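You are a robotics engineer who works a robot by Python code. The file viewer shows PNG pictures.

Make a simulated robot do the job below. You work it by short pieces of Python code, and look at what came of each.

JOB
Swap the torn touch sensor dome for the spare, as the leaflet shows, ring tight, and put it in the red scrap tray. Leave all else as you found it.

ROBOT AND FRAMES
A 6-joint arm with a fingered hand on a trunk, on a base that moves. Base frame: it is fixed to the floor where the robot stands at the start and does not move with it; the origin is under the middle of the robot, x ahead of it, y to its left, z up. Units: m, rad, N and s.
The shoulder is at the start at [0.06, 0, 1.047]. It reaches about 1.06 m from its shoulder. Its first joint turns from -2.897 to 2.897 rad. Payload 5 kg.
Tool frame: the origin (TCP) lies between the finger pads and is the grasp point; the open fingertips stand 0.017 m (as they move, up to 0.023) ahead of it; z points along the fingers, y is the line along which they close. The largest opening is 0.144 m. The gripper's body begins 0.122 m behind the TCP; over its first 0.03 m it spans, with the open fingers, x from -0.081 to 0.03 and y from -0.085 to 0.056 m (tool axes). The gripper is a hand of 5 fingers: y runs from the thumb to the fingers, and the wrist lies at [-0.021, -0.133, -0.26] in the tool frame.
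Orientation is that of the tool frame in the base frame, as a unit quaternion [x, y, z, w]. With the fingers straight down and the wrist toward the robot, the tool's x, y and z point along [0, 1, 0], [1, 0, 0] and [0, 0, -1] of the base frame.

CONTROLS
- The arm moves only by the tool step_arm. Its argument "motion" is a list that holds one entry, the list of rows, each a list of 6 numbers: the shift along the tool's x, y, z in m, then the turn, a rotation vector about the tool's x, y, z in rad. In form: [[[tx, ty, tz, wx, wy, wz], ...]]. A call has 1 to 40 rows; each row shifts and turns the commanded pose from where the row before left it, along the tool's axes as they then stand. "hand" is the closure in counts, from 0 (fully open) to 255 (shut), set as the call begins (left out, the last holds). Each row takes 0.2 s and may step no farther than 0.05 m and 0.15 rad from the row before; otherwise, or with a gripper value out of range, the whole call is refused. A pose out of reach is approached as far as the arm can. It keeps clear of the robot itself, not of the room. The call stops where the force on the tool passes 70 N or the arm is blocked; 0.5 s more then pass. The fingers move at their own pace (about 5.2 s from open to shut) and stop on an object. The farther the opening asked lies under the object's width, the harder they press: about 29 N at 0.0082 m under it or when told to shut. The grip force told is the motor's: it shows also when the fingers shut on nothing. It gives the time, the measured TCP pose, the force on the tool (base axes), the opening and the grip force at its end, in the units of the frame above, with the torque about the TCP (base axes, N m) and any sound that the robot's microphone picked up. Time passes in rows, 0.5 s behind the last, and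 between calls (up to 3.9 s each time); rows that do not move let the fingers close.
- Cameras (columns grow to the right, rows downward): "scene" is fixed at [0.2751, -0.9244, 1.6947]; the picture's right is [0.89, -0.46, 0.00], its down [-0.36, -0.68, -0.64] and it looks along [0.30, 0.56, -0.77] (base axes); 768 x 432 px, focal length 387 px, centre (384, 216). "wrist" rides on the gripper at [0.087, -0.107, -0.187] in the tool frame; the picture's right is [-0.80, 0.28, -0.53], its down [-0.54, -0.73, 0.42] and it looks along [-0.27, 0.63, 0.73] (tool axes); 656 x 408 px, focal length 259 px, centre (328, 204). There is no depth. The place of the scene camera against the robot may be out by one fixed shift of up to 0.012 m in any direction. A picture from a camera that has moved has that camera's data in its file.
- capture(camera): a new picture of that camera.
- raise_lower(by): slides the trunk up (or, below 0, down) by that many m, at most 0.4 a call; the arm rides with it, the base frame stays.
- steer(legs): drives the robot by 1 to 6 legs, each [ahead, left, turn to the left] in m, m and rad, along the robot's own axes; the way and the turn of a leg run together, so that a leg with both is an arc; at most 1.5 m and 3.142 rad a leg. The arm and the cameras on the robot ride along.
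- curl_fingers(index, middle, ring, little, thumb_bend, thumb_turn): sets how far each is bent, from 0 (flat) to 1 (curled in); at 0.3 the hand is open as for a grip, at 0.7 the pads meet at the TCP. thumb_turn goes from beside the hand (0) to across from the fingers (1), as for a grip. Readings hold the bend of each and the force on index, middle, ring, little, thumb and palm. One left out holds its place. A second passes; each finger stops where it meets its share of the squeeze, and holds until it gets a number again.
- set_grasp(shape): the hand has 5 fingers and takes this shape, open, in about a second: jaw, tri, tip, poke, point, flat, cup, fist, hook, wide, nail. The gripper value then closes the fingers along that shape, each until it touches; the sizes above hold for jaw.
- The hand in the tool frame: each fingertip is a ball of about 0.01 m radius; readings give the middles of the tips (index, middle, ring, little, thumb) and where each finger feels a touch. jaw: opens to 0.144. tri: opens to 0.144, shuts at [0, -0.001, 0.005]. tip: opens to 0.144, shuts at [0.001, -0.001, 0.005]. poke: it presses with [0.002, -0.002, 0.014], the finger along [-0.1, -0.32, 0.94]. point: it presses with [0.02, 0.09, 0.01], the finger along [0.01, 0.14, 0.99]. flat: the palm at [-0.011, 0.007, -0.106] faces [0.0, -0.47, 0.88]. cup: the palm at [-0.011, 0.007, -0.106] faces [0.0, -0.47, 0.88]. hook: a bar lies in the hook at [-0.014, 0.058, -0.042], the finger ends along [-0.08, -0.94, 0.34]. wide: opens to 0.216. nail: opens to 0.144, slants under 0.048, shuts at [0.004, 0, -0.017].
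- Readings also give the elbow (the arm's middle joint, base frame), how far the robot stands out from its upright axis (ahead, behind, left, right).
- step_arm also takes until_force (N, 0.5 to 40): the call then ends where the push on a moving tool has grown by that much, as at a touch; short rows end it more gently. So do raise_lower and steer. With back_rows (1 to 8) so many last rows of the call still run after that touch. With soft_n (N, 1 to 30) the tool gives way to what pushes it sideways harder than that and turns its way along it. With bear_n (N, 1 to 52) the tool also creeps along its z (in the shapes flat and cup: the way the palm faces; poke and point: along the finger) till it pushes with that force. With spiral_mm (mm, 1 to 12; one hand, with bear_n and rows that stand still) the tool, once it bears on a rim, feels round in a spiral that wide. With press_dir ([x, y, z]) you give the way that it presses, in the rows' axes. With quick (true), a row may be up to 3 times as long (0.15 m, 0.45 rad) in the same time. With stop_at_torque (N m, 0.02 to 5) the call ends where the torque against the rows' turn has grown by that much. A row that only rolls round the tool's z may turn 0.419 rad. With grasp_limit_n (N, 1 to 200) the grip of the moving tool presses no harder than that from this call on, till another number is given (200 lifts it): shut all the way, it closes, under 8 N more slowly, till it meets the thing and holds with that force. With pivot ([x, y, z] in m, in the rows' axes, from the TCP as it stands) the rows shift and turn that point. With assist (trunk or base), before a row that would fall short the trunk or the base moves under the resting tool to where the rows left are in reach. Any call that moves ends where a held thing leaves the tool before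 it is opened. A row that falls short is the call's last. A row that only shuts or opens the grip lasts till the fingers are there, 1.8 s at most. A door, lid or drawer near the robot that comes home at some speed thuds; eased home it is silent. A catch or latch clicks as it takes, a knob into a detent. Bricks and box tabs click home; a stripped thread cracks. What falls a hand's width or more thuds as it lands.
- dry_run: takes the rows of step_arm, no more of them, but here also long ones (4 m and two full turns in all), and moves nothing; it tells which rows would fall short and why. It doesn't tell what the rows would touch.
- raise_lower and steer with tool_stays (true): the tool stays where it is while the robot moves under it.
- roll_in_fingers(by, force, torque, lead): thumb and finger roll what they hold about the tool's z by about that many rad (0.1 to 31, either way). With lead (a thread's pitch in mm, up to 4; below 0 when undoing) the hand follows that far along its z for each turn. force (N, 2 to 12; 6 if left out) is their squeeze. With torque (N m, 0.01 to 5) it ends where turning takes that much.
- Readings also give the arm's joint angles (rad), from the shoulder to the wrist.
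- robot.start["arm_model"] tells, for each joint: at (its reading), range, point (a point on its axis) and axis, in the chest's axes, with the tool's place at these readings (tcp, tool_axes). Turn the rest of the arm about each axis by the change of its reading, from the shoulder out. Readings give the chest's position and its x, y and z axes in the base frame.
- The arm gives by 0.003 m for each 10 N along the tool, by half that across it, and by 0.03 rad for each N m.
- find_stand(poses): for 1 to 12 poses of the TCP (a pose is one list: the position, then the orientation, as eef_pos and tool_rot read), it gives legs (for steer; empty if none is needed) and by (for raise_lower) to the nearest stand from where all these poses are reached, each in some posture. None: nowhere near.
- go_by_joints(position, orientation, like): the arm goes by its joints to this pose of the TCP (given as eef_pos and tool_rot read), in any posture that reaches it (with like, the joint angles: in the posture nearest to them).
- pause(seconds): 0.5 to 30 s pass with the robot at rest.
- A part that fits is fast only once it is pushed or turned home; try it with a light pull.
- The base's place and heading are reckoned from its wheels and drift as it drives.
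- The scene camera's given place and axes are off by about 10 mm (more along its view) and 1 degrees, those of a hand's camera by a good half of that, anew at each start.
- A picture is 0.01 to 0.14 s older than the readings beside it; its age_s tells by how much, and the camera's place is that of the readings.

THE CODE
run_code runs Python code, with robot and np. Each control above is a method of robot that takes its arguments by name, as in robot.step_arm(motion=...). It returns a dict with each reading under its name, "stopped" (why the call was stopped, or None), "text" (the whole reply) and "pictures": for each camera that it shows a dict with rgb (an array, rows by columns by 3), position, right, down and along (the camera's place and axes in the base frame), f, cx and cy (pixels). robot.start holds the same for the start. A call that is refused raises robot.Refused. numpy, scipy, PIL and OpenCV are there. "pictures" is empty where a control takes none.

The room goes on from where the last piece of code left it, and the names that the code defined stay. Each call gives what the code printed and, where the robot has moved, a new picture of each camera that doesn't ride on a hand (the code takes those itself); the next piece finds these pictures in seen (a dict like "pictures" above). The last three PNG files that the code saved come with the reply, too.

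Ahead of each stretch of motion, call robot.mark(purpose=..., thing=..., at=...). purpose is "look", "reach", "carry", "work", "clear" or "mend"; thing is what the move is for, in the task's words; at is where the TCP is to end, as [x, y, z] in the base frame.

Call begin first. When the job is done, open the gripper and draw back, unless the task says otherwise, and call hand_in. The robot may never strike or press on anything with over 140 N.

Request:
begin()

```text
The code runs in /workdir/runs/start0.
t: 0.0
eef_pos: [0.4196, -0.2977, 1.0659]
tool_rot: [0.708, 0.707, 0.0, -0.001]
force: [0.5, -0.1, 0.3]
torque: [-0.04, -0.02, 0.0]
finger_gap: 0.1437
grip_force: 0.0
shape: jaw
bend: [0.3, 0.3, 0.3, 0.3, 0.3, 0.97]
finger forces: [0.0, 0.0, 0.1, 0.0, 0.0, 0.1]
fingertips: [[0.0087, 0.0814, 0.0044], [-0.0163, 0.0827, 0.0058], [-0.0386, 0.083, 0.0002], [-0.0611, 0.0802, -0.0254], [0.0005, -0.0837, 0.003]]
joint angles: [0.953, -0.154, 0.0, 2.002, 0.316, 1.152, -1.543]
elbow: [0.0537, 0.0139, 1.4025]
trunk travel left (down, up): [-0.456, 0.134]
robot x, y, heading: [0.0003, -0.0016, 0.0]
stands out: [0.527, 0.319, 0.319, 0.386]
chest position: [-0.0001, -0.0001, 1.047]
chest axes: [[1.0, 0.0, -0.0002], [0.0, 1.0, 0.0003], [0.0002, -0.0003, 1.0]]
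at 0 s; pictures: scene
```

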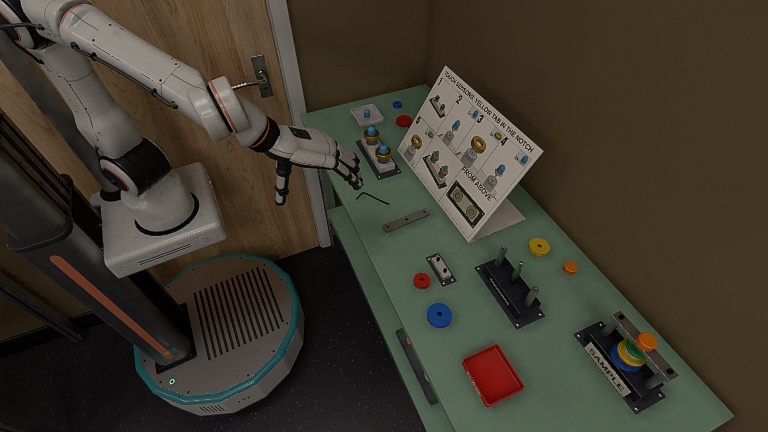

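```python
from PIL import Image
import cv2
print(robot.start.keys())
print(robot.start['arm_model'])
s=robot.capture(camera='scene'); w=robot.capture(camera='wrist')
print(s['text']); print(w['text'])
S=s['pictures']['scene']; W=w['pictures']['wrist']
for p in (S,W):
    print({k:v for k,v in p.items() if k!='rgb'})
def crop(p,box,scale,name):
    im=Image.fromarray(p['rgb']).crop(box)
    im=im.resize((int(im.width*scale),int(im.height*scale)),Image.LANCZOS); im.save(name)
crop(S,(390,55,555,250),6,'leaf.png')
crop(S,(335,90,425,190),10,'sens.png')
crop(W,(0,0,656,408),2,'w.png')
```

```text
dict_keys(['stopped', 'text', 't', 'eef_pos', 'tool_rot', 'force', 'torque', 'finger_gap', 'grip_force', 'shape', 'bend', 'finger forces', 'fingertips', 'joint angles', 'elbow', 'trunk travel left (down, up)', 'robot x, y, heading', 'stands out', 'chest position', 'chest axes', 'pictures', 'arm_model'])
{'at': [0.95312, -0.15359, 0.0, 2.00277, 0.3159, 1.15262, -1.54252], 'range': [[-2.86234, 2.86234], [-1.46608, 2.05949], [0.0, 0.0], [0.03491, 2.56563], [-2.86234, 2.86234], [-2.86234, 2.86234], [-3.00197, 3.00197]], 'point': [[0.0598, 0.0002, -0.1714], [0.0598, 0.0003, 0.0003], [0.0503, 0.0136, 0.1051], [0.0507, 0.013, 0.3558], [0.1301, -0.0987, 0.3574], [0.2854, -0.3174, 0.2809], [0.3275, -0.3174, 0.225]], 'axis': [[0.0002, -0.0003, -1.0], [0.8153, 0.5791, 0.0], [0.0, 0.0, 0.0], [0.8153, 0.5791, 0.0], [0.5569, -0.784, -0.2744], [0.9923, 0.0243, 0.1215], [0.6018, -0.0004, -0.7986]], 'slides': [False, False, False, False, False, False, False], 'tcp': [0.4187, -0.2962, 0.0206], 'tool_axes': [[0.0002, 1.0, -0.0004], [1.0, -0.0002, 0.0], [0.0, -0.0004, -1.0]]}
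taken
taken
{'position': array([ 0.2751, -0.9244,  1.6947]), 'right': array([ 0.8856, -0.4645,  0.    ]), 'down': array([-0.3587, -0.6839, -0.6353]), 'along': array([ 0.2951,  0.5626, -0.7723]), 'f': 386.7, 'cx': 384.0, 'cy': 216.0, 'age_s': 0.113}
{'position': array([ 0.3112, -0.2107,  1.2538]), 'right': array([ 0.2843, -0.7967,  0.5334]), 'down': array([-0.7254, -0.5424, -0.4237]), 'along': array([ 0.6269, -0.2665, -0.7321]), 'f': 259.2, 'cx': 328.0, 'cy': 204.0, 'age_s': 0.093}
at 0 s; pictures: leaf.png, sens.png, w.png
```

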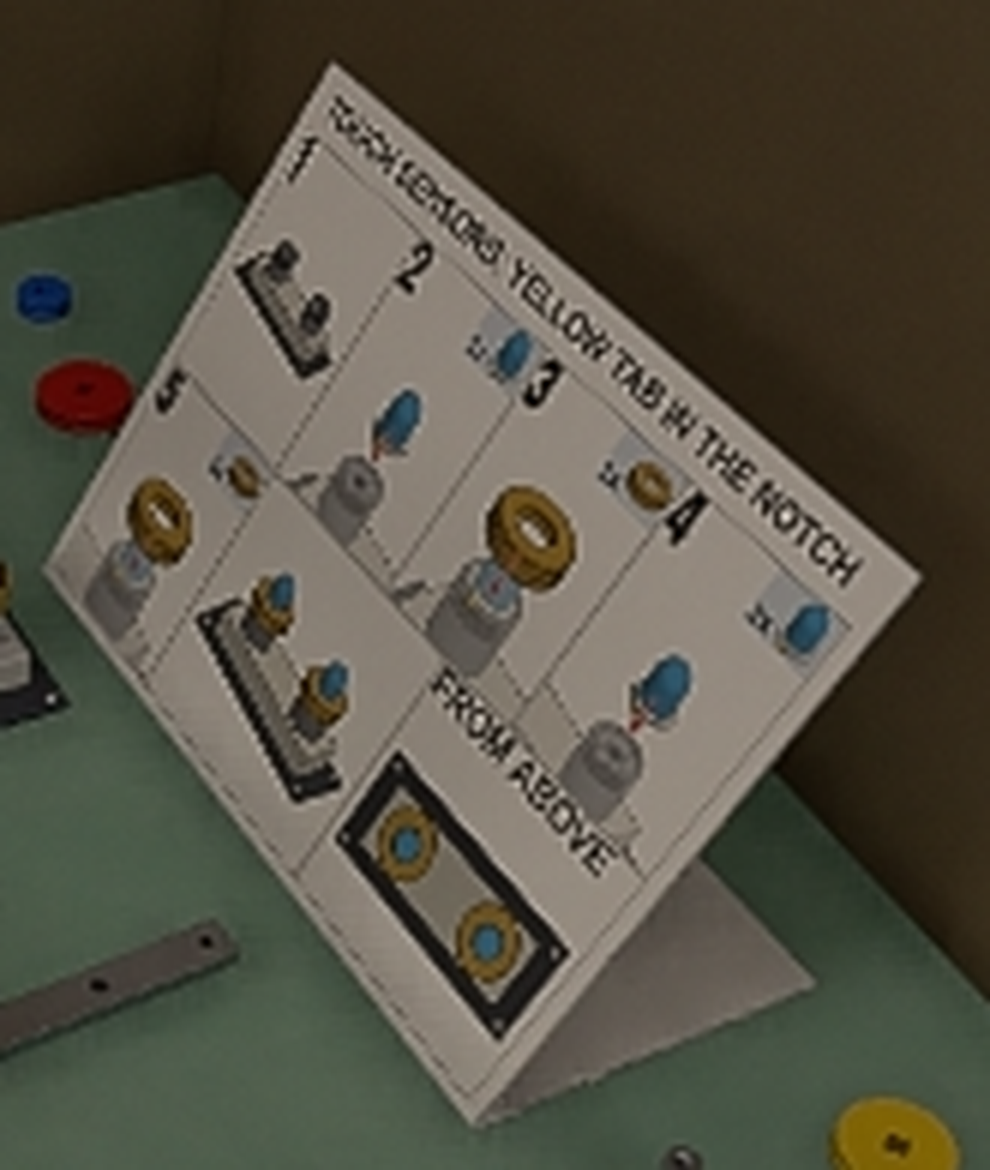

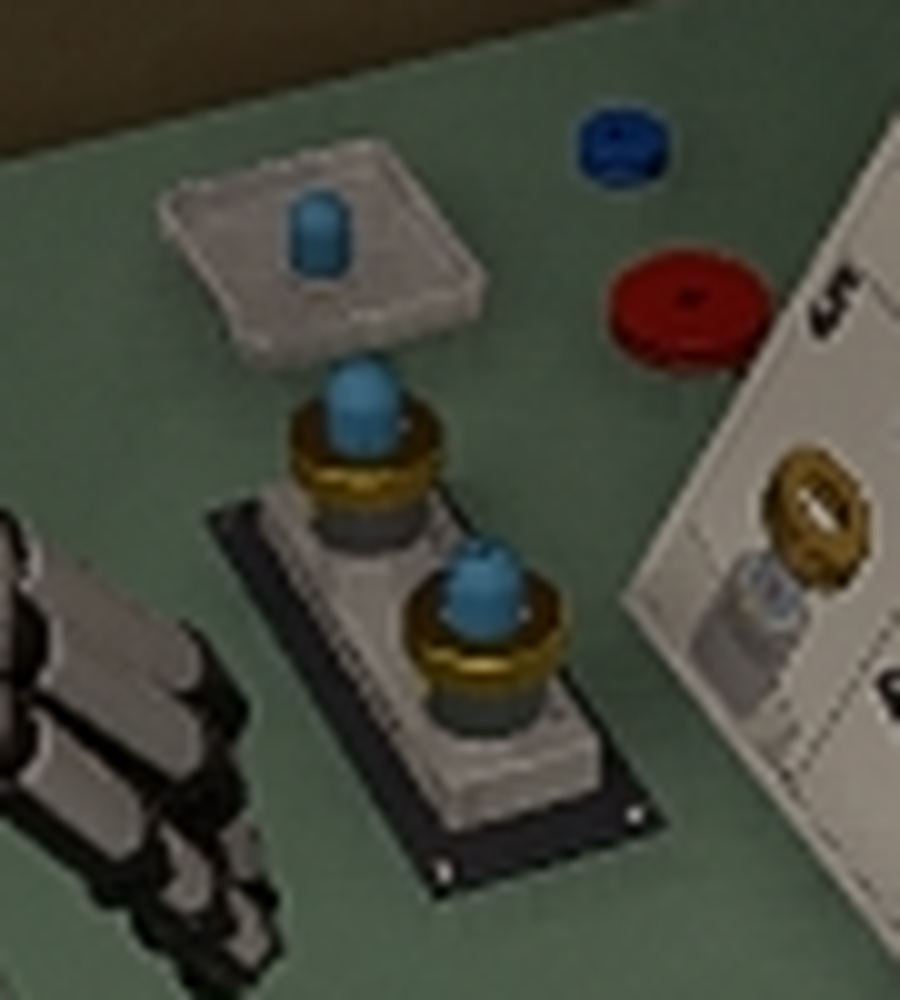

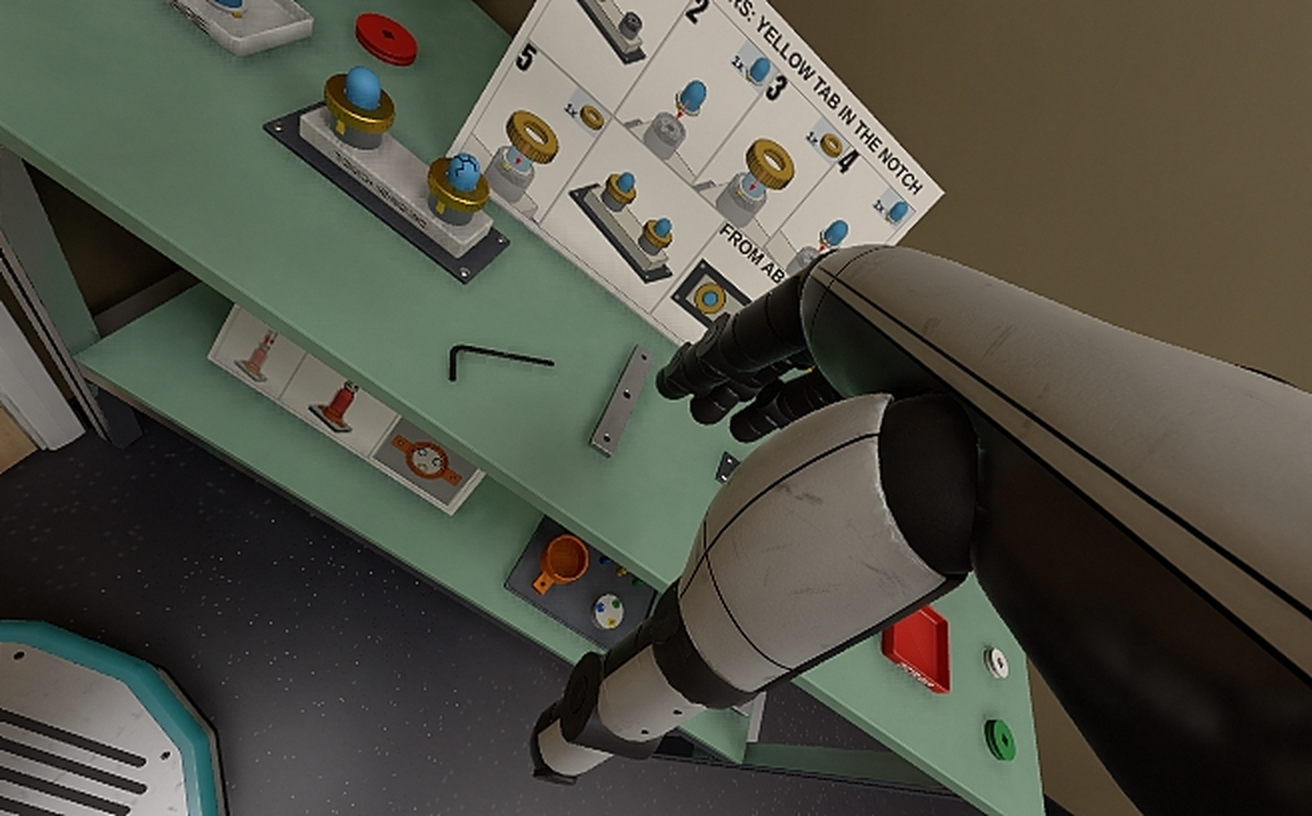

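```python
def avg(cam,n=6):
    ps=[robot.capture(camera=cam)['pictures'][cam] for _ in range(n)]
    p=dict(ps[0]); p['rgb']=np.mean([q['rgb'].astype(float) for q in ps],0).round().astype(np.uint8)
    return p
S0=avg('scene',8); W0=avg('wrist',8)
crop(W0,(120,20,270,150),8,'a.png')
crop(W0,(220,0,480,180),5,'b.png')
crop(S0,(335,90,425,190),11,'c.png')
```

```text
at 0 s; pictures: a.png, b.png, c.png
```

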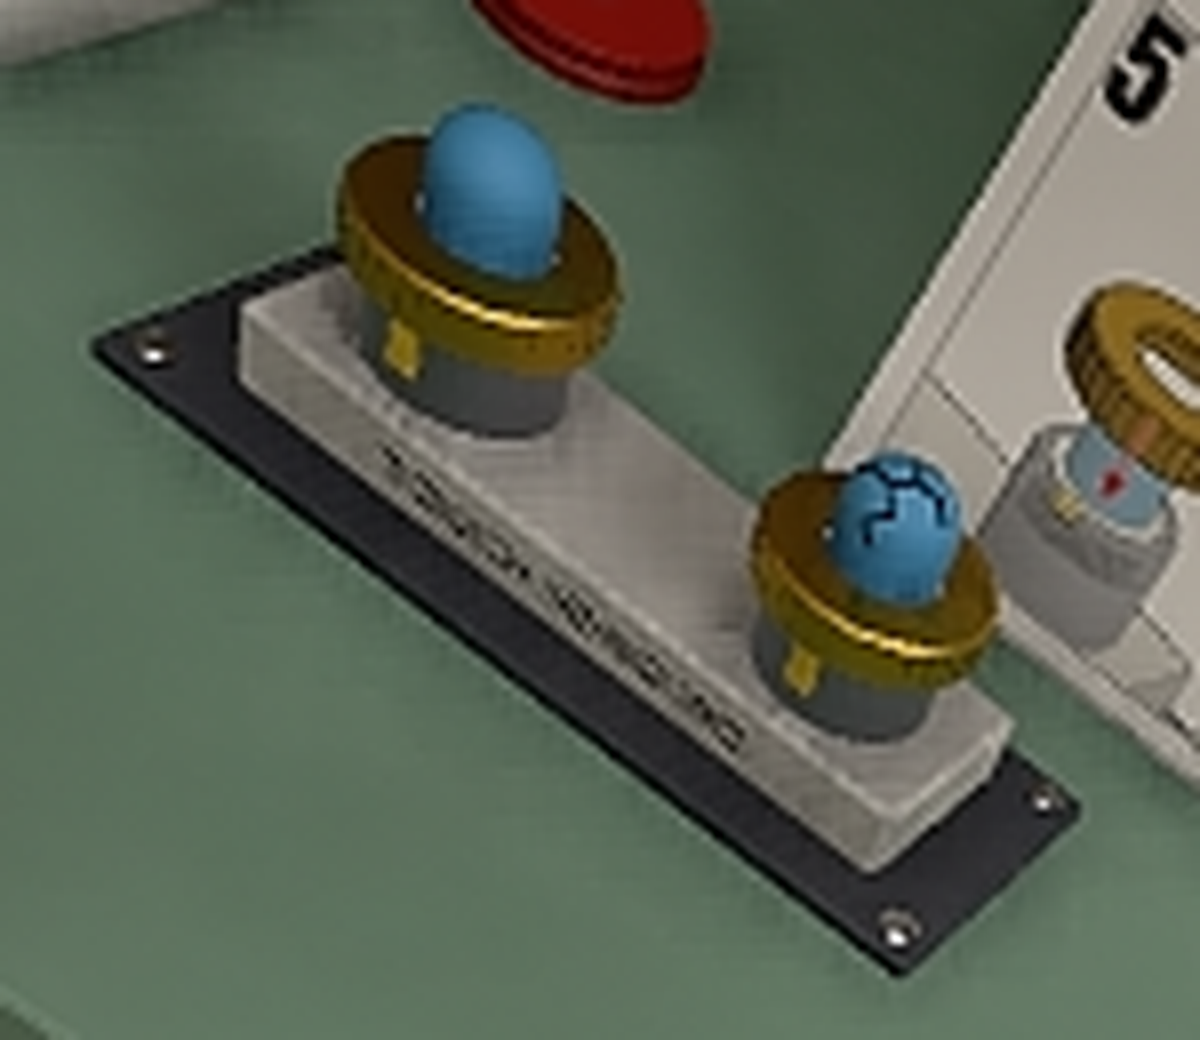

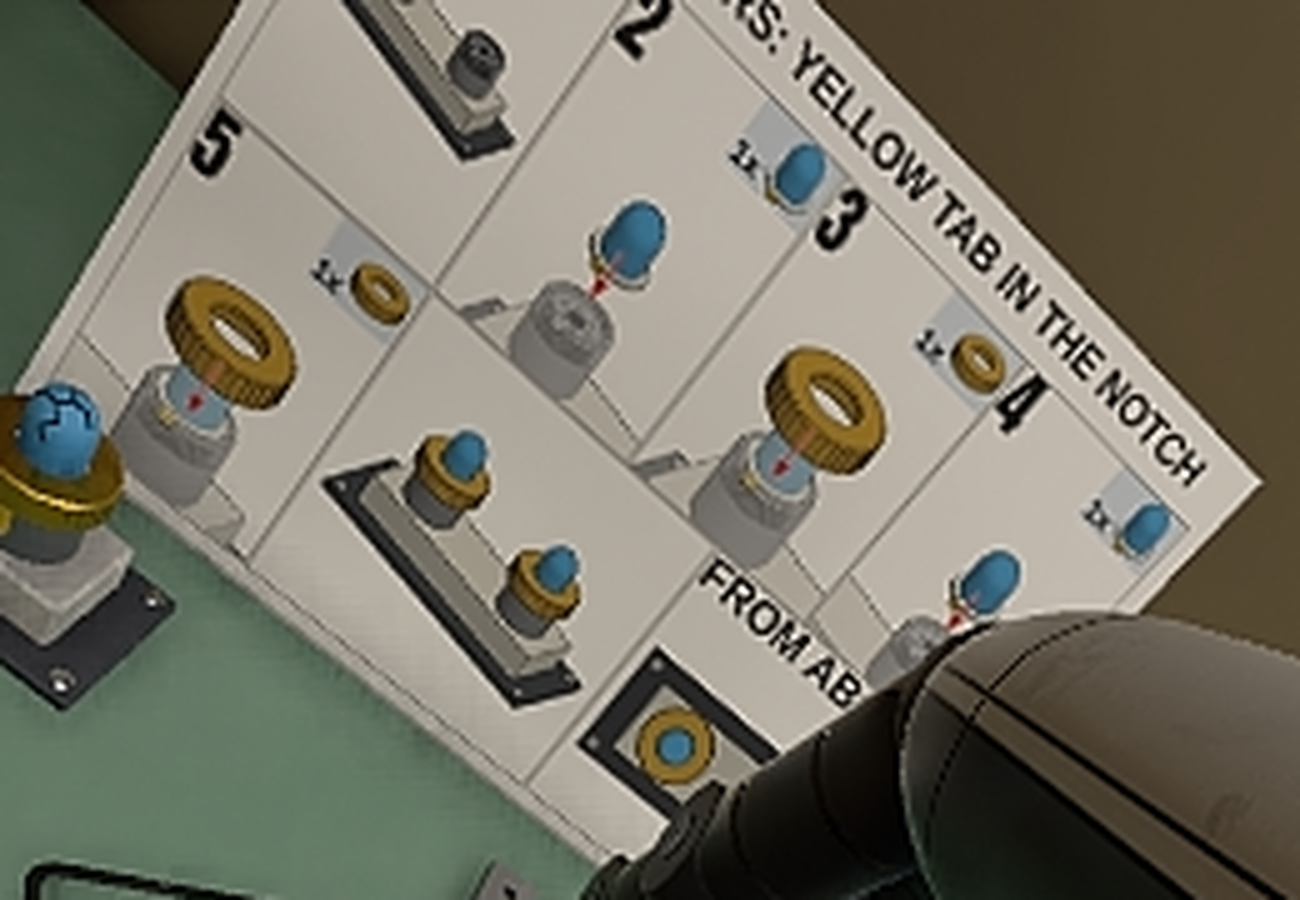

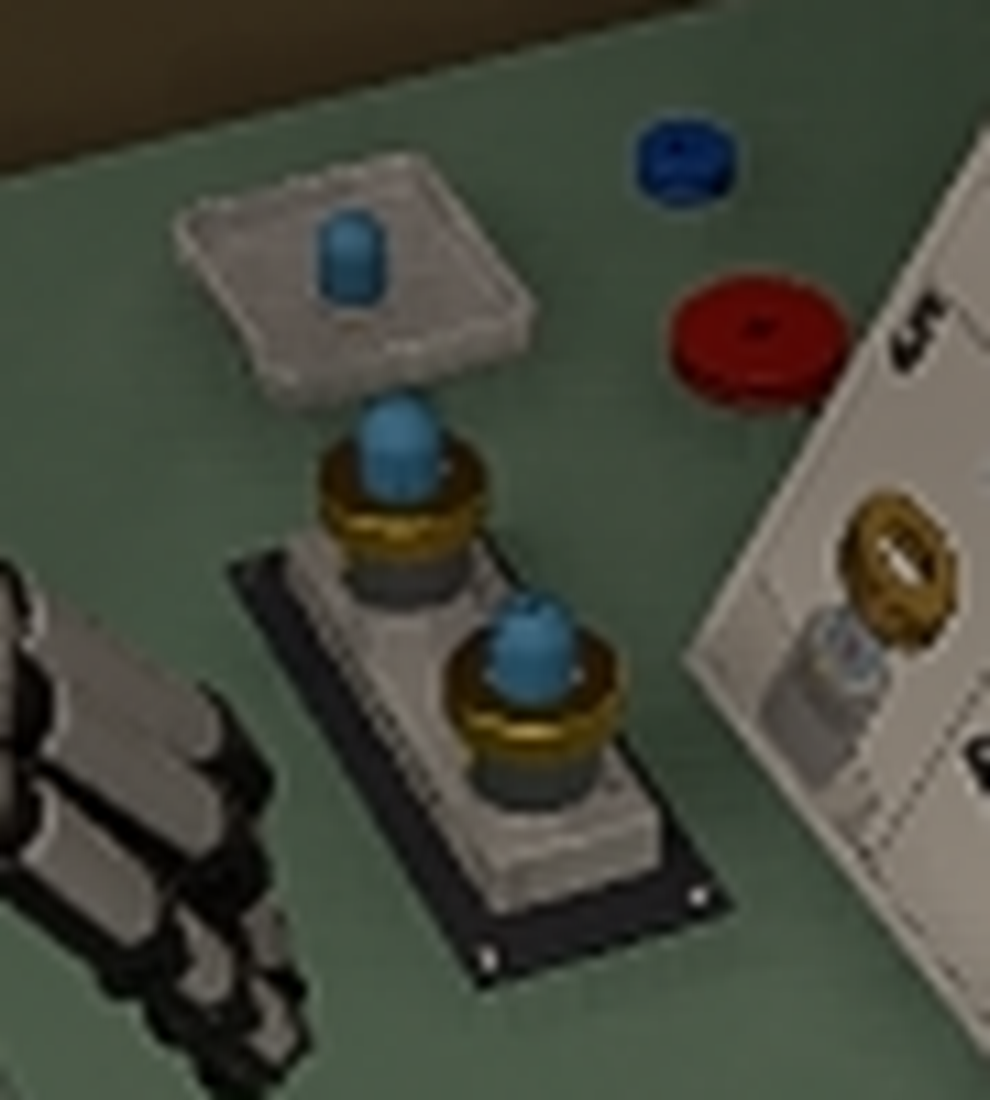

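```python
np.set_printoptions(precision=4,suppress=True)
def ray(p,u,v):
    d=p['along']+p['right']*(u-p['cx'])/p['f']+p['down']*(v-p['cy'])/p['f']
    return np.array(p['position']),d/np.linalg.norm(d)
def tri(obs):
    A=np.zeros((3,3));b=np.zeros(3);rs=[]
    for p,u,v in obs:
        o,d=ray(p,u,v);M=np.eye(3)-np.outer(d,d);A+=M;b+=M@o;rs.append((o,d,M))
    x=np.linalg.solve(A,b)
    return x,[round(float(np.linalg.norm(M@(x-o))),4) for o,d,M in rs]
def proj(p,x):
    d=np.asarray(x)-p['position']
    z=d@p['along']
    return np.stack([p['cx']+p['f']*(d@p['right'])/z,p['cy']+p['f']*(d@p['down'])/z],-1)
def onz(p,u,v,z):
    o,d=ray(p,u,v);return o+d*(z-o[2])/d[2]
wa=lambda x,y:(W0,120+x/8,20+y/8)
sc=lambda x,y:(S0,335+x/11,90+y/11)
w2=lambda x,y:(W0,x/2,y/2)
pairs={'FL':[wa(90,348),sc(226,567)],'FR':[wa(900,978),sc(481,990)],'BR':[wa(1081,810),sc(735,908)],
'sFR':[wa(897,930),sc(488,957)],'sBR':[wa(1043,798),sc(699,895)],
'dome torn(sphere c)':[wa(900,512),sc(532,632)],'dome ok':[wa(488,168),sc(399,432)],
'red disc':[w2(388,36),sc(760,327)],
'leaf TR':[w2(944,193),(S0,390+922/6,55+577/6)],
'hex end':[w2(553,364),(S0,389,204.5)],'bar hole':[w2(627,394),(S0,390+99/6,55+986/6)],
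'tray':[w2(948,692),(S0,489,406)]}
for k,v in pairs.items(): print(k,*tri(v))
crop(S0,(440,320,560,420),8,'a.png')
crop(W0,(420,280,520,400),8,'b.png')
crop(W0,(70,0,170,40),12,'c.png')
```

```text
FL [0.6948 0.0895 0.8049] [0.0127, 0.0127]
FR [ 0.676  -0.1305  0.8081] [0.0079, 0.0079]
BR [ 0.7563 -0.139   0.815 ] [0.0094, 0.0094]
sFR [ 0.6818 -0.1242  0.8149] [0.0089, 0.0089]
sBR [ 0.749  -0.1302  0.8167] [0.0099, 0.0099]
dome torn(sphere c) [ 0.717  -0.0823  0.8955] [0.0103, 0.0103]
dome ok [0.725  0.0219 0.8951] [0.0127, 0.0127]
red disc [0.8939 0.0953 0.8293] [0.0145, 0.0145]
leaf TR [ 0.9229 -0.487   1.1026] [0.0054, 0.0054]
hex end [ 0.651  -0.2463  0.8144] [0.0053, 0.0053]
bar hole [ 0.6638 -0.3296  0.8266] [0.0052, 0.0052]
tray [ 0.5572 -0.8454  0.8381] [0.0017, 0.0017]
at 0 s; pictures: a.png, b.png, c.png
```

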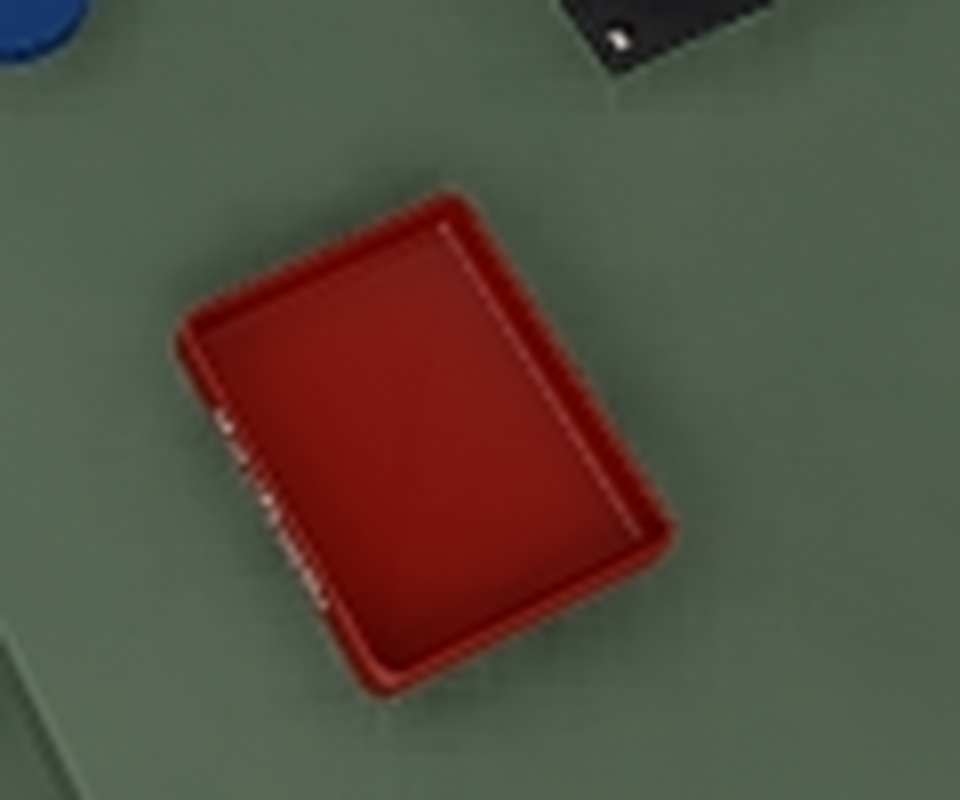

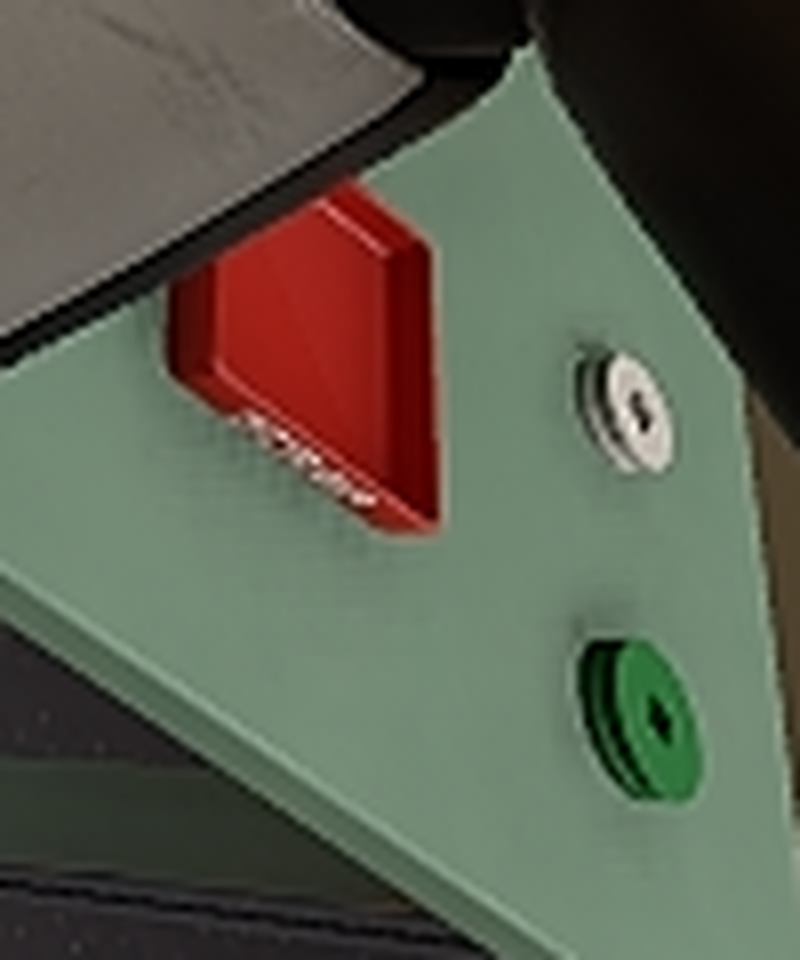

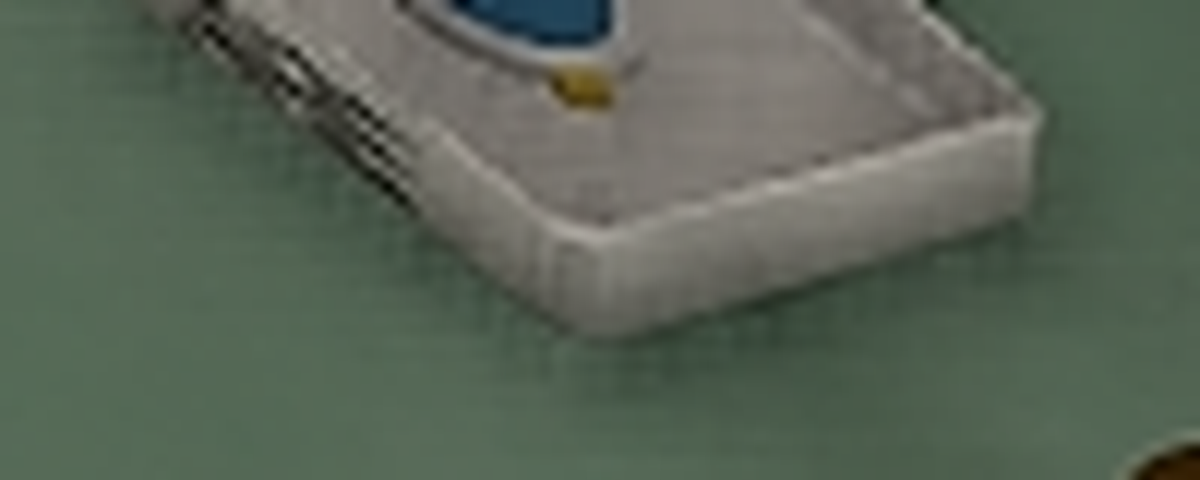

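```python
from scipy import ndimage as ndi
from scipy.spatial.transform import Rotation as Rot, Slerp
def edge_pts(p,a,b,n=40,w=4,ch=None):
    g=p['rgb'].astype(float).mean(2) if ch is None else p['rgb'][...,ch].astype(float)
    a=np.array(a,float);b=np.array(b,float);t=(b-a)/np.linalg.norm(b-a);nn=np.array([-t[1],t[0]])
    out=[];s=np.arange(-w,w+.01,.1)
    for k in np.linspace(0,1,n):
        c=a+(b-a)*k
        pr=np.mean([ndi.map_coordinates(g,[(c[1]+nn[1]*s+t[1]*j)-.5,(c[0]+nn[0]*s+t[0]*j)-.5],order=3) for j in (-1,0,1)],0)
        d=np.abs(ndi.gaussian_filter1d(pr,5,order=1));out.append(s[d.argmax()])
    return np.array(out)
print(edge_pts(W0,(3,72),(320,296),30,5))
print(edge_pts(S0,(545,208),(730,414),30,5))
print(edge_pts(S0,(345,208),(426,428),30,5))
for nm,uv,z in [('spare',(335+352/11,90+300/11),0.815),('tray',(440+425/8,320+445/8),0.83),('leafBL',(390+45/6,55+572/6),0.81),('leafBR',(390+475/6,55+1127/6),0.81),('leafTL',(390+333/6,55+62/6),1.10),('edge1',(305,120),.81),('edge2',(452,428),.81),('hexa',(357,199),.81),('hexb',(364,193),.81)]:
    print(nm,onz(S0,*uv,z))
def Rz(yaw,):
    return Rot.from_euler('z',yaw).as_matrix()@np.array([[0,1,0],[1,0,0],[0,0,-1.]])
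def quat(R): return list(Rot.from_matrix(R).as_quat())
for poses in ([[0.717,-0.082,0.87]+quat(Rz(0)),[0.77,0.19,0.84]+quat(Rz(0))],
   [[0.61,-0.79,0.85]+quat(Rz(-0.95))],
   [[0.717,-0.082,0.87]+quat(Rz(0)),[0.77,0.19,0.84]+quat(Rz(0.8)),[0.61,-0.79,0.85]+quat(Rz(-0.9))]):
    print(robot.find_stand(poses=poses)['text'])
```

```text
[ 2.9  1.2  0.9  0.6  0.4  0.2 -0.1 -0.3 -0.5 -0.8 -1.  -1.3 -1.5 -1.7
 -1.9 -2.2 -0.6 -2.7  1.5  2.7  2.3  4.3 -4.  -4.3 -4.4 -4.4 -3.5 -4.6
 -0.5 -4.3]
[ 2.5  2.3  2.2  2.   1.8  1.6  1.5  1.3  1.2  1.   0.9  0.7  0.5  0.3
  0.2  0.1 -0.1 -0.3 -0.4 -0.6 -0.8 -0.9 -1.1 -1.3 -1.4 -1.6 -1.7 -1.9
 -2.1 -2.2]
[-0.6 -1.6 -2.4 -3.2 -4.1 -3.3 -4.  -4.4  3.1  2.1 -3.   2.6 -2.8 -3.4
 -3.9 -1.7 -2.5 -4.3 -4.5 -4.2  4.2  4.6  4.4  4.2  3.7  3.1  2.6  2.
  1.5  0.9]
spare [0.7765 0.168  0.815 ]
tray [ 0.6069 -0.7997  0.83  ]
leafBL [ 0.7903 -0.0422  0.81  ]
leafBR [ 0.7793 -0.477   0.81  ]
leafTL [ 0.9275 -0.0686  1.1   ]
edge1 [0.5676 0.2665 0.81  ]
edge2 [ 0.4758 -0.8407  0.81  ]
hexa [ 0.5711 -0.1815  0.81  ]
hexb [ 0.6011 -0.1688  0.81  ]
legs: []
by: 0.0
legs: [[0.075, -0.225, 0.0]]
by: 0.0
legs: [[0.225, -0.15, 0.0]]
by: 0.0
at 0 s; pictures: scene
```

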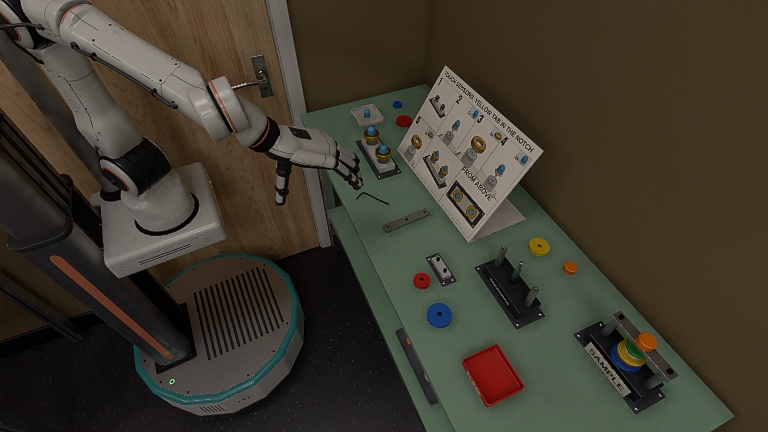

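```python
from scipy.optimize import least_squares
AM=robot.start['arm_model']
q0=np.array(AM['at']);PT=np.array(AM['point']);AX=np.array(AM['axis']);RG=np.array(AM['range'])
idx=[0,1,3,4,5,6]
def fk(q,full=False):
    R=np.eye(3);t=np.zeros(3);pts=[]
    for i in range(7):
        pts.append(R@PT[i]+t)
        if i==2: continue
        Ri=Rot.from_rotvec(AX[i]/np.linalg.norm(AX[i])*(q[i]-q0[i])).as_matrix()
        t=R@(PT[i]-Ri@PT[i])+t;R=R@Ri
    out=(R@np.array(AM['tcp'])+t,R@np.array(AM['tool_axes']).T)
    return out+(np.array(pts),) if full else out
def ik(p,R,qs=None,chest=np.array([0,0,1.047])):
    qs=q0 if qs is None else qs
    def f(x):
        q=np.zeros(7);q[idx]=x;pp,RR=fk(q)
        return np.r_[pp+chest-p,0.3*Rot.from_matrix(RR@R.T).as_rotvec()]
    r=least_squares(f,np.clip(qs[idx],RG[idx,0]+1e-4,RG[idx,1]-1e-4),bounds=(RG[idx,0],RG[idx,1]))
    q=np.zeros(7);q[idx]=r.x
    return q,np.linalg.norm(r.fun)
def RL(yaw,lean=0): # lean>0: fingers point outward (toward tool +y)
    return Rz(yaw)@Rot.from_rotvec([-lean,0,0]).as_matrix()
print(onz(W0,118.5,7.3,.815)-onz(W0,113.2,-0.7,.815))
for ch in ([0,0,1.047],[0.12,-0.2,1.047],[0.14,-0.27,1.047]):
  ch=np.array(ch);print('chest',ch)
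  for nm,p,ys in [('sens',[0.717,-0.082,0.88],[-1,-.8,-.6,-.3,0,.3,.6]),('spare',[0.77,0.18,0.84],[0,.3,.6,.9,1.2]),('tray',[0.6,-0.78,0.85],[-1.2,-.9,-.6])]:
    for y in ys:
        q,e=ik(np.array(p),RL(y),chest=ch);print(nm,y,q[idx].round(2),round(e,4))
for l in (.2,.3,.4,.5,.6):
    q,e=ik(np.array([0.6,-0.78,0.85]),RL(-.9,l));print(l,q.round(2),e)
```

```text
[-0.0099 -0.0183  0.    ]
chest [0.    0.    1.047]
sens -1 [-0.03  0.51  1.66 -1.06  0.92  1.32] 0.0
sens -0.8 [ 0.    0.46  1.73 -1.    0.74  1.2 ] 0.0
sens -0.6 [ 0.05  0.43  1.78 -0.89  0.56  1.01] 0.0
sens -0.3 [ 0.12  0.41  1.81 -0.45  0.35  0.41] 0.0
sens 0 [ 0.2   0.43  1.78  0.29  0.37 -0.62] 0.0
sens 0.3 [ 0.26  0.48  1.71  0.58  0.58 -1.27] 0.0
sens 0.6 [ 0.3   0.55  1.59  0.56  0.85 -1.65] 0.0
spare 0 [-0.27  0.64  1.56 -0.58  0.41  0.56] 0.0
spare 0.3 [-0.2   0.65  1.54  0.1   0.36 -0.36] 0.0
spare 0.6 [-0.14  0.69  1.47  0.49  0.54 -1.09] 0.0
spare 0.9 [-0.1   0.77  1.34  0.53  0.81 -1.51] 0.0
spare 1.2 [-0.07  0.88  1.14  0.43  1.12 -1.82] 0.0
tray -1.2 [ 0.95  1.4   0.21 -0.46  0.98  0.07] 0.0367
tray -0.9 [ 1.    1.4   0.21 -0.18  0.95 -0.37] 0.0392
tray -0.6 [ 1.04  1.4   0.21  0.06  0.99 -0.82] 0.0513
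chest [ 0.12  -0.2    1.047]
sens -1 [-0.45  0.34  1.91 -1.12  1.15  1.64] 0.0
sens -0.8 [-0.43  0.28  2.   -1.13  0.98  1.57] 0.0
sens -0.6 [-0.4   0.23  2.07 -1.13  0.8   1.48] 0.0
sens -0.3 [-0.33  0.17  2.15 -1.07  0.52  1.28] 0.0
sens 0 [-0.23  0.14  2.18 -0.72  0.27  0.76] 0.0
sens 0.3 [-0.14  0.15  2.17  0.43  0.24 -0.67] 0.0
sens 0.6 [-0.06  0.2   2.1   0.78  0.47 -1.43] 0.0
spare 0 [-0.67  0.6   1.63  2.48 -0.62 -1.68] 0.0
spare 0.3 [-0.6   0.57  1.68 -0.68  0.38  0.71] 0.0
spare 0.6 [-0.53  0.57  1.67  0.1   0.3  -0.3 ] 0.0
spare 0.9 [-0.46  0.61  1.61  0.56  0.48 -1.12] 0.0
spare 1.2 [-0.42  0.68  1.49  0.6   0.75 -1.55] 0.0
tray -1.2 [ 0.92  0.59  1.62 -0.6   0.41  0.59] 0.0
tray -0.9 [ 0.99  0.59  1.61  0.09  0.35 -0.34] 0.0
tray -0.6 [ 1.05  0.63  1.54  0.5   0.53 -1.09] 0.0
chest [ 0.14  -0.27   1.047]
sens -1 [-0.59  0.38  1.85 -1.1   1.26  1.67] 0.0
sens -0.8 [-0.58  0.32  1.94 -1.12  1.09  1.61] 0.0
sens -0.6 [-0.56  0.26  2.02 -1.13  0.92  1.54] 0.0
sens -0.3 [-0.49  0.19  2.12 -1.11  0.65  1.39] 0.0
sens 0 [-0.41  0.15  2.17 -0.95  0.37  1.07] 0.0
sens 0.3 [-0.31  0.15  2.18 -0.09  0.2   0.  ] 0.0
sens 0.6 [-0.22  0.18  2.13  0.72  0.36 -1.18] 0.0
spare 0 [-0.78  0.67  1.5   2.54 -0.74 -1.6 ] 0.0
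spare 0.3 [-0.71  0.63  1.57  2.62 -0.48 -2.08] 0.0
spare 0.6 [-0.65  0.62  1.58 -0.18  0.34  0.05] 0.0
spare 0.9 [-0.58  0.65  1.53  0.41  0.44 -0.86] 0.0
spare 1.2 [-0.53  0.72  1.42  0.55  0.69 -1.38] 0.0
tray -1.2 [ 0.87  0.43  1.87  2.5  -0.35 -2.09] 0.0
tray -0.9 [ 0.95  0.43  1.87  0.09  0.24 -0.24] 0.0
tray -0.6 [ 1.02  0.46  1.81  0.67  0.42 -1.18] 0.0
0.2 [ 1.01  1.42  0.    0.21 -0.07  0.78 -0.38] 0.0014434500824207423
0.3 [ 1.01  1.2   0.    0.67  0.17  0.4  -0.42] 1.0925436483375025e-12
0.4 [ 1.01  1.12  0.    0.86  0.66  0.18 -0.8 ] 5.568582615949127e-11
0.5 [ 1.02  1.09  0.    0.98  2.13  0.15 -2.26] 5.4946368633912827e-14
0.6 [ 1.02  1.08  0.    1.07  2.63  0.32 -2.84] 1.4312665823936882e-13
at 0 s; pictures: none, as the robot has not moved
```

```python
from scipy.interpolate import CubicSpline, PchipInterpolator
last=robot.start
LOG=[]
def upd(r,show=True):
    global last
    last=r;LOG.append({k:v for k,v in r.items() if k!='pictures'})
    if show: print(r['text'])
    return r
def pose(r=None):
    r=r or last
    return np.array(r['eef_pos'],float),Rot.from_quat(r['tool_rot']).as_matrix()
def rows_from(ps,Rs,p0,R0):
    rows=[]
    for p,R in zip(ps,Rs):
        rows.append([float(x) for x in np.r_[R0.T@(p-p0),Rot.from_matrix(R0.T@R).as_rotvec()]]);p0,R0=p,R
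    return rows
def plan(wps,v=0.035,w=0.11,start=None,nmin=3):
    p0,R0=start or pose()
    P=[p0]+[np.array(a,float) for a,b in wps];Rs=[R0]
    for a,b in wps: Rs.append(Rs[-1] if b is None else b)
    d=[max(np.linalg.norm(P[i+1]-P[i])/v,Rot.from_matrix(Rs[i].T@Rs[i+1]).magnitude()/w,1e-3) for i in range(len(wps))]
    s=np.r_[0,np.cumsum(d)]
    sp=PchipInterpolator(s,np.array(P));sl=Slerp(s,Rot.from_matrix(np.array(Rs)))
    n=max(nmin,int(np.ceil(s[-1]))+2)
    while True:
        k=np.arange(n)+.5;vel=np.minimum(1,np.minimum(k,n-k)/2.5);u=np.clip(np.cumsum(vel)/vel.sum()*s[-1],0,s[-1])
        rows=rows_from(sp(u),sl(u).as_matrix(),p0,R0);a=np.array(rows)
        if np.linalg.norm(a[:,:3],axis=1).max()<0.049 and np.linalg.norm(a[:,3:],axis=1).max()<0.148: return rows
        n+=1
def go(wps,v=0.035,w=0.11,extra=0,show=True,nmin=3,**kw):
    rows=plan(wps,v,w,nmin=nmin)+[[0.]*6]*extra
    return upd(robot.step_arm(motion=[rows],**kw),show)
VIEWS={'W0':(W0,robot.start)}
def snap(name,n=6):
    p=avg('wrist',n);VIEWS[name]=(p,{k:v for k,v in last.items() if k!='pictures'});return p
robot.mark(purpose='reach',thing='ring of the torn touch sensor',at=[0.717,-0.082,0.878])
upd(robot.set_grasp(shape='tip'))
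W0b=snap('W0b')
go([([0.63,-0.125,0.99],Rz(0))],hand=100)
W1=snap('W1')
crop(W0b,(0,0,656,408),2,'a.png');crop(W1,(0,0,656,408),2,'b.png')
```

```text
t: 0.9
eef_pos: [0.4194, -0.2978, 1.0662]
tool_rot: [0.708, 0.706, 0.0, -0.001]
force: [-0.2, 0.3, -0.5]
torque: [-0.04, 0.0, -0.01]
finger_gap: 0.1402
grip_force: 0.1
shape: tip
bend: [0.32, 0.9, 0.94, 0.92, 0.31, 0.97]
finger forces: [0.0, 0.1, 0.0, 0.0, 0.1, 0.0]
fingertips: [[0.0006, 0.0761, 0.0056], [-0.0134, -0.0052, -0.0597], [-0.0362, -0.0093, -0.0749], [-0.0526, -0.0128, -0.0791], [0.0005, -0.0837, 0.003]]
joint angles: [0.953, -0.155, 0.0, 2.004, 0.316, 1.152, -1.541]
elbow: [0.0537, 0.0139, 1.4025]
trunk travel left (down, up): [-0.456, 0.134]
robot x, y, heading: [0.0003, -0.0016, 0.0]
stands out: [0.509, 0.319, 0.319, 0.386]
chest position: [-0.0001, -0.0001, 1.047]
chest axes: [[1.0, 0.0, -0.0002], [0.0, 1.0, 0.0003], [0.0002, -0.0003, 1.0]]
t: 4.1
eef_pos: [0.629, -0.1247, 0.9906]
tool_rot: [0.708, 0.707, -0.001, -0.001]
force: [0.1, -0.3, 0.1]
torque: [0.03, -0.01, 0.03]
finger_gap: 0.0868
grip_force: 0.0
shape: tip
bend: [0.45, 0.93, 0.95, 0.96, 0.47, 1.0]
finger forces: [0.0, 0.0, 0.0, 0.0, 0.0, 0.0]
fingertips: [[0.0, 0.0526, 0.0059], [-0.0134, -0.0049, -0.067], [-0.0349, -0.01, -0.079], [-0.0525, -0.0114, -0.0878], [0.0004, -0.0548, 0.0046]]
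joint angles: [0.323, 0.098, 0.0, 1.925, 0.229, 0.616, -0.756]
elbow: [0.1298, -0.0216, 1.3948]
joints allow a turn about the tool's z of: [0.0, -1.745]
trunk travel left (down, up): [-0.456, 0.134]
robot x, y, heading: [0.0003, -0.0016, 0.0]
stands out: [0.709, 0.319, 0.319, 0.319]
chest position: [0.001, 0.0012, 1.0467]
chest axes: [[1.0, 0.0001, -0.0008], [-0.0001, 1.0, 0.0], [0.0008, 0.0, 1.0]]
at 4 s; pictures: scene, a.png, b.png
```

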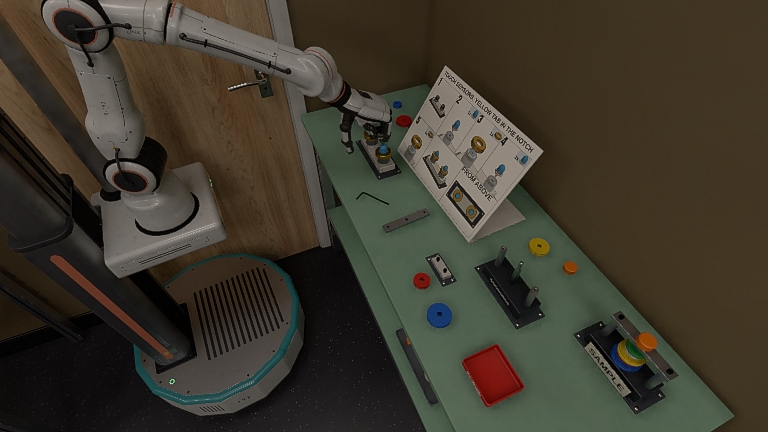

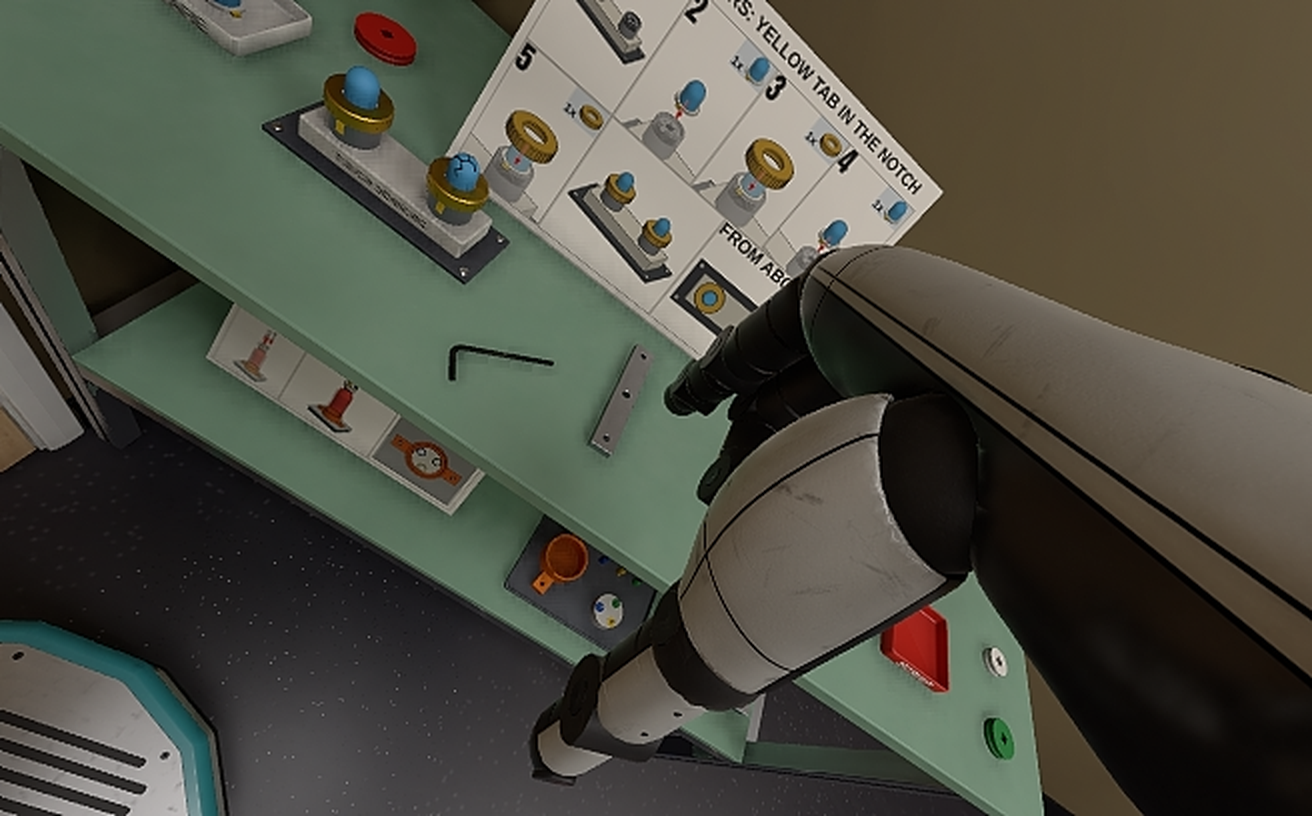

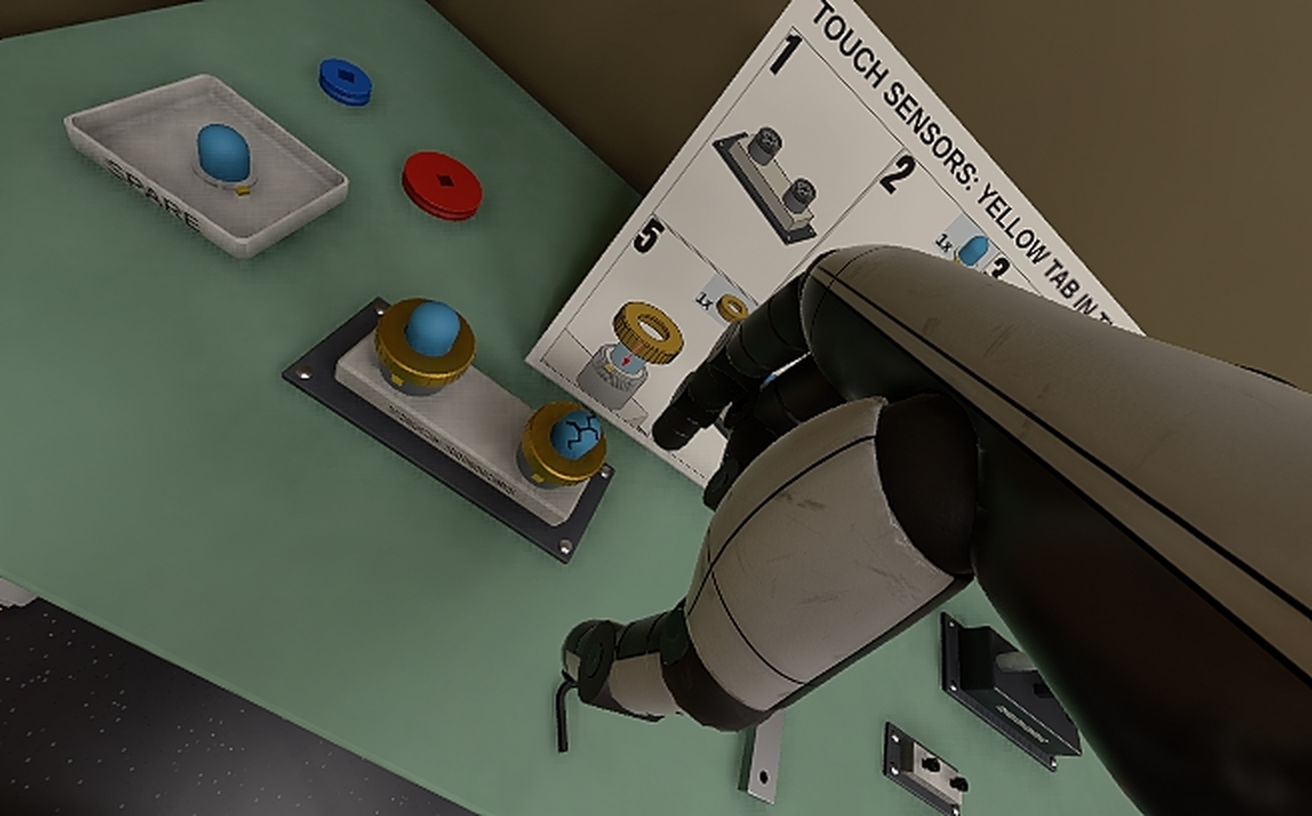

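```python
from PIL import ImageDraw
def zoom(p,box,scale,name,pts=(),curves=(),gamma=1.0):
    a=(255*(p['rgb']/255.)**gamma).astype(np.uint8)
    im=Image.fromarray(a).crop(box);im=im.resize((int(im.width*scale),int(im.height*scale)),Image.BICUBIC)
    d=ImageDraw.Draw(im)
    T=lambda uv:((uv[0]-box[0])*scale,(uv[1]-box[1])*scale)
    for uv in pts:
        x,y=T(uv);d.line([x-5,y,x+5,y],fill=(255,0,255));d.line([x,y-5,x,y+5],fill=(255,0,255))
    for c in curves: d.line([T(uv) for uv in c],fill=(255,0,0))
    if name: im.save(name)
    return im
def sph(p,c,r):
    d=c-p['position'];d/=np.linalg.norm(d);a=np.cross(d,[0,0,1]);a/=np.linalg.norm(a);b=np.cross(d,a)
    t=np.linspace(0,2*np.pi,50)[:,None];return proj(p,c+r*(np.cos(t)*a+np.sin(t)*b))
def circ(p,c,r,R=np.eye(3)):
    t=np.linspace(0,2*np.pi,73)[:,None];return proj(p,np.asarray(c)+r*(np.cos(t)*R[:,0]+np.sin(t)*R[:,1]))
def tips(r=None):
    r=r or last;p,R=pose(r);return p+np.array(r['fingertips'])@R.T
T1=tips()
zoom(W1,(260,180,380,370),6,'a.png',curves=[sph(W1,T1[0],.01),sph(W1,T1[4],.01)],gamma=.6)
zoom(W1,(135,140,315,290),7,'b.png')
zoom(W1,(25,20,250,135),6,'c.png')
for a in (0.8,-0.8): print(robot.dry_run(motion=[[[0,0,0,0,0,a]]])['text'])
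```

```text
every row is in reach
fingertips at the last pose, as now bent (base frame): [[0.666, -0.161, 0.985], [0.617, -0.129, 1.058], [0.597, -0.141, 1.07], [0.584, -0.152, 1.079], [0.591, -0.084, 0.986]]
every row is in reach
fingertips at the last pose, as now bent (base frame): [[0.666, -0.085, 0.985], [0.635, -0.136, 1.058], [0.648, -0.155, 1.07], [0.659, -0.167, 1.079], [0.591, -0.163, 0.987]]
at 4 s; pictures: scene, a.png, b.png, c.png
```

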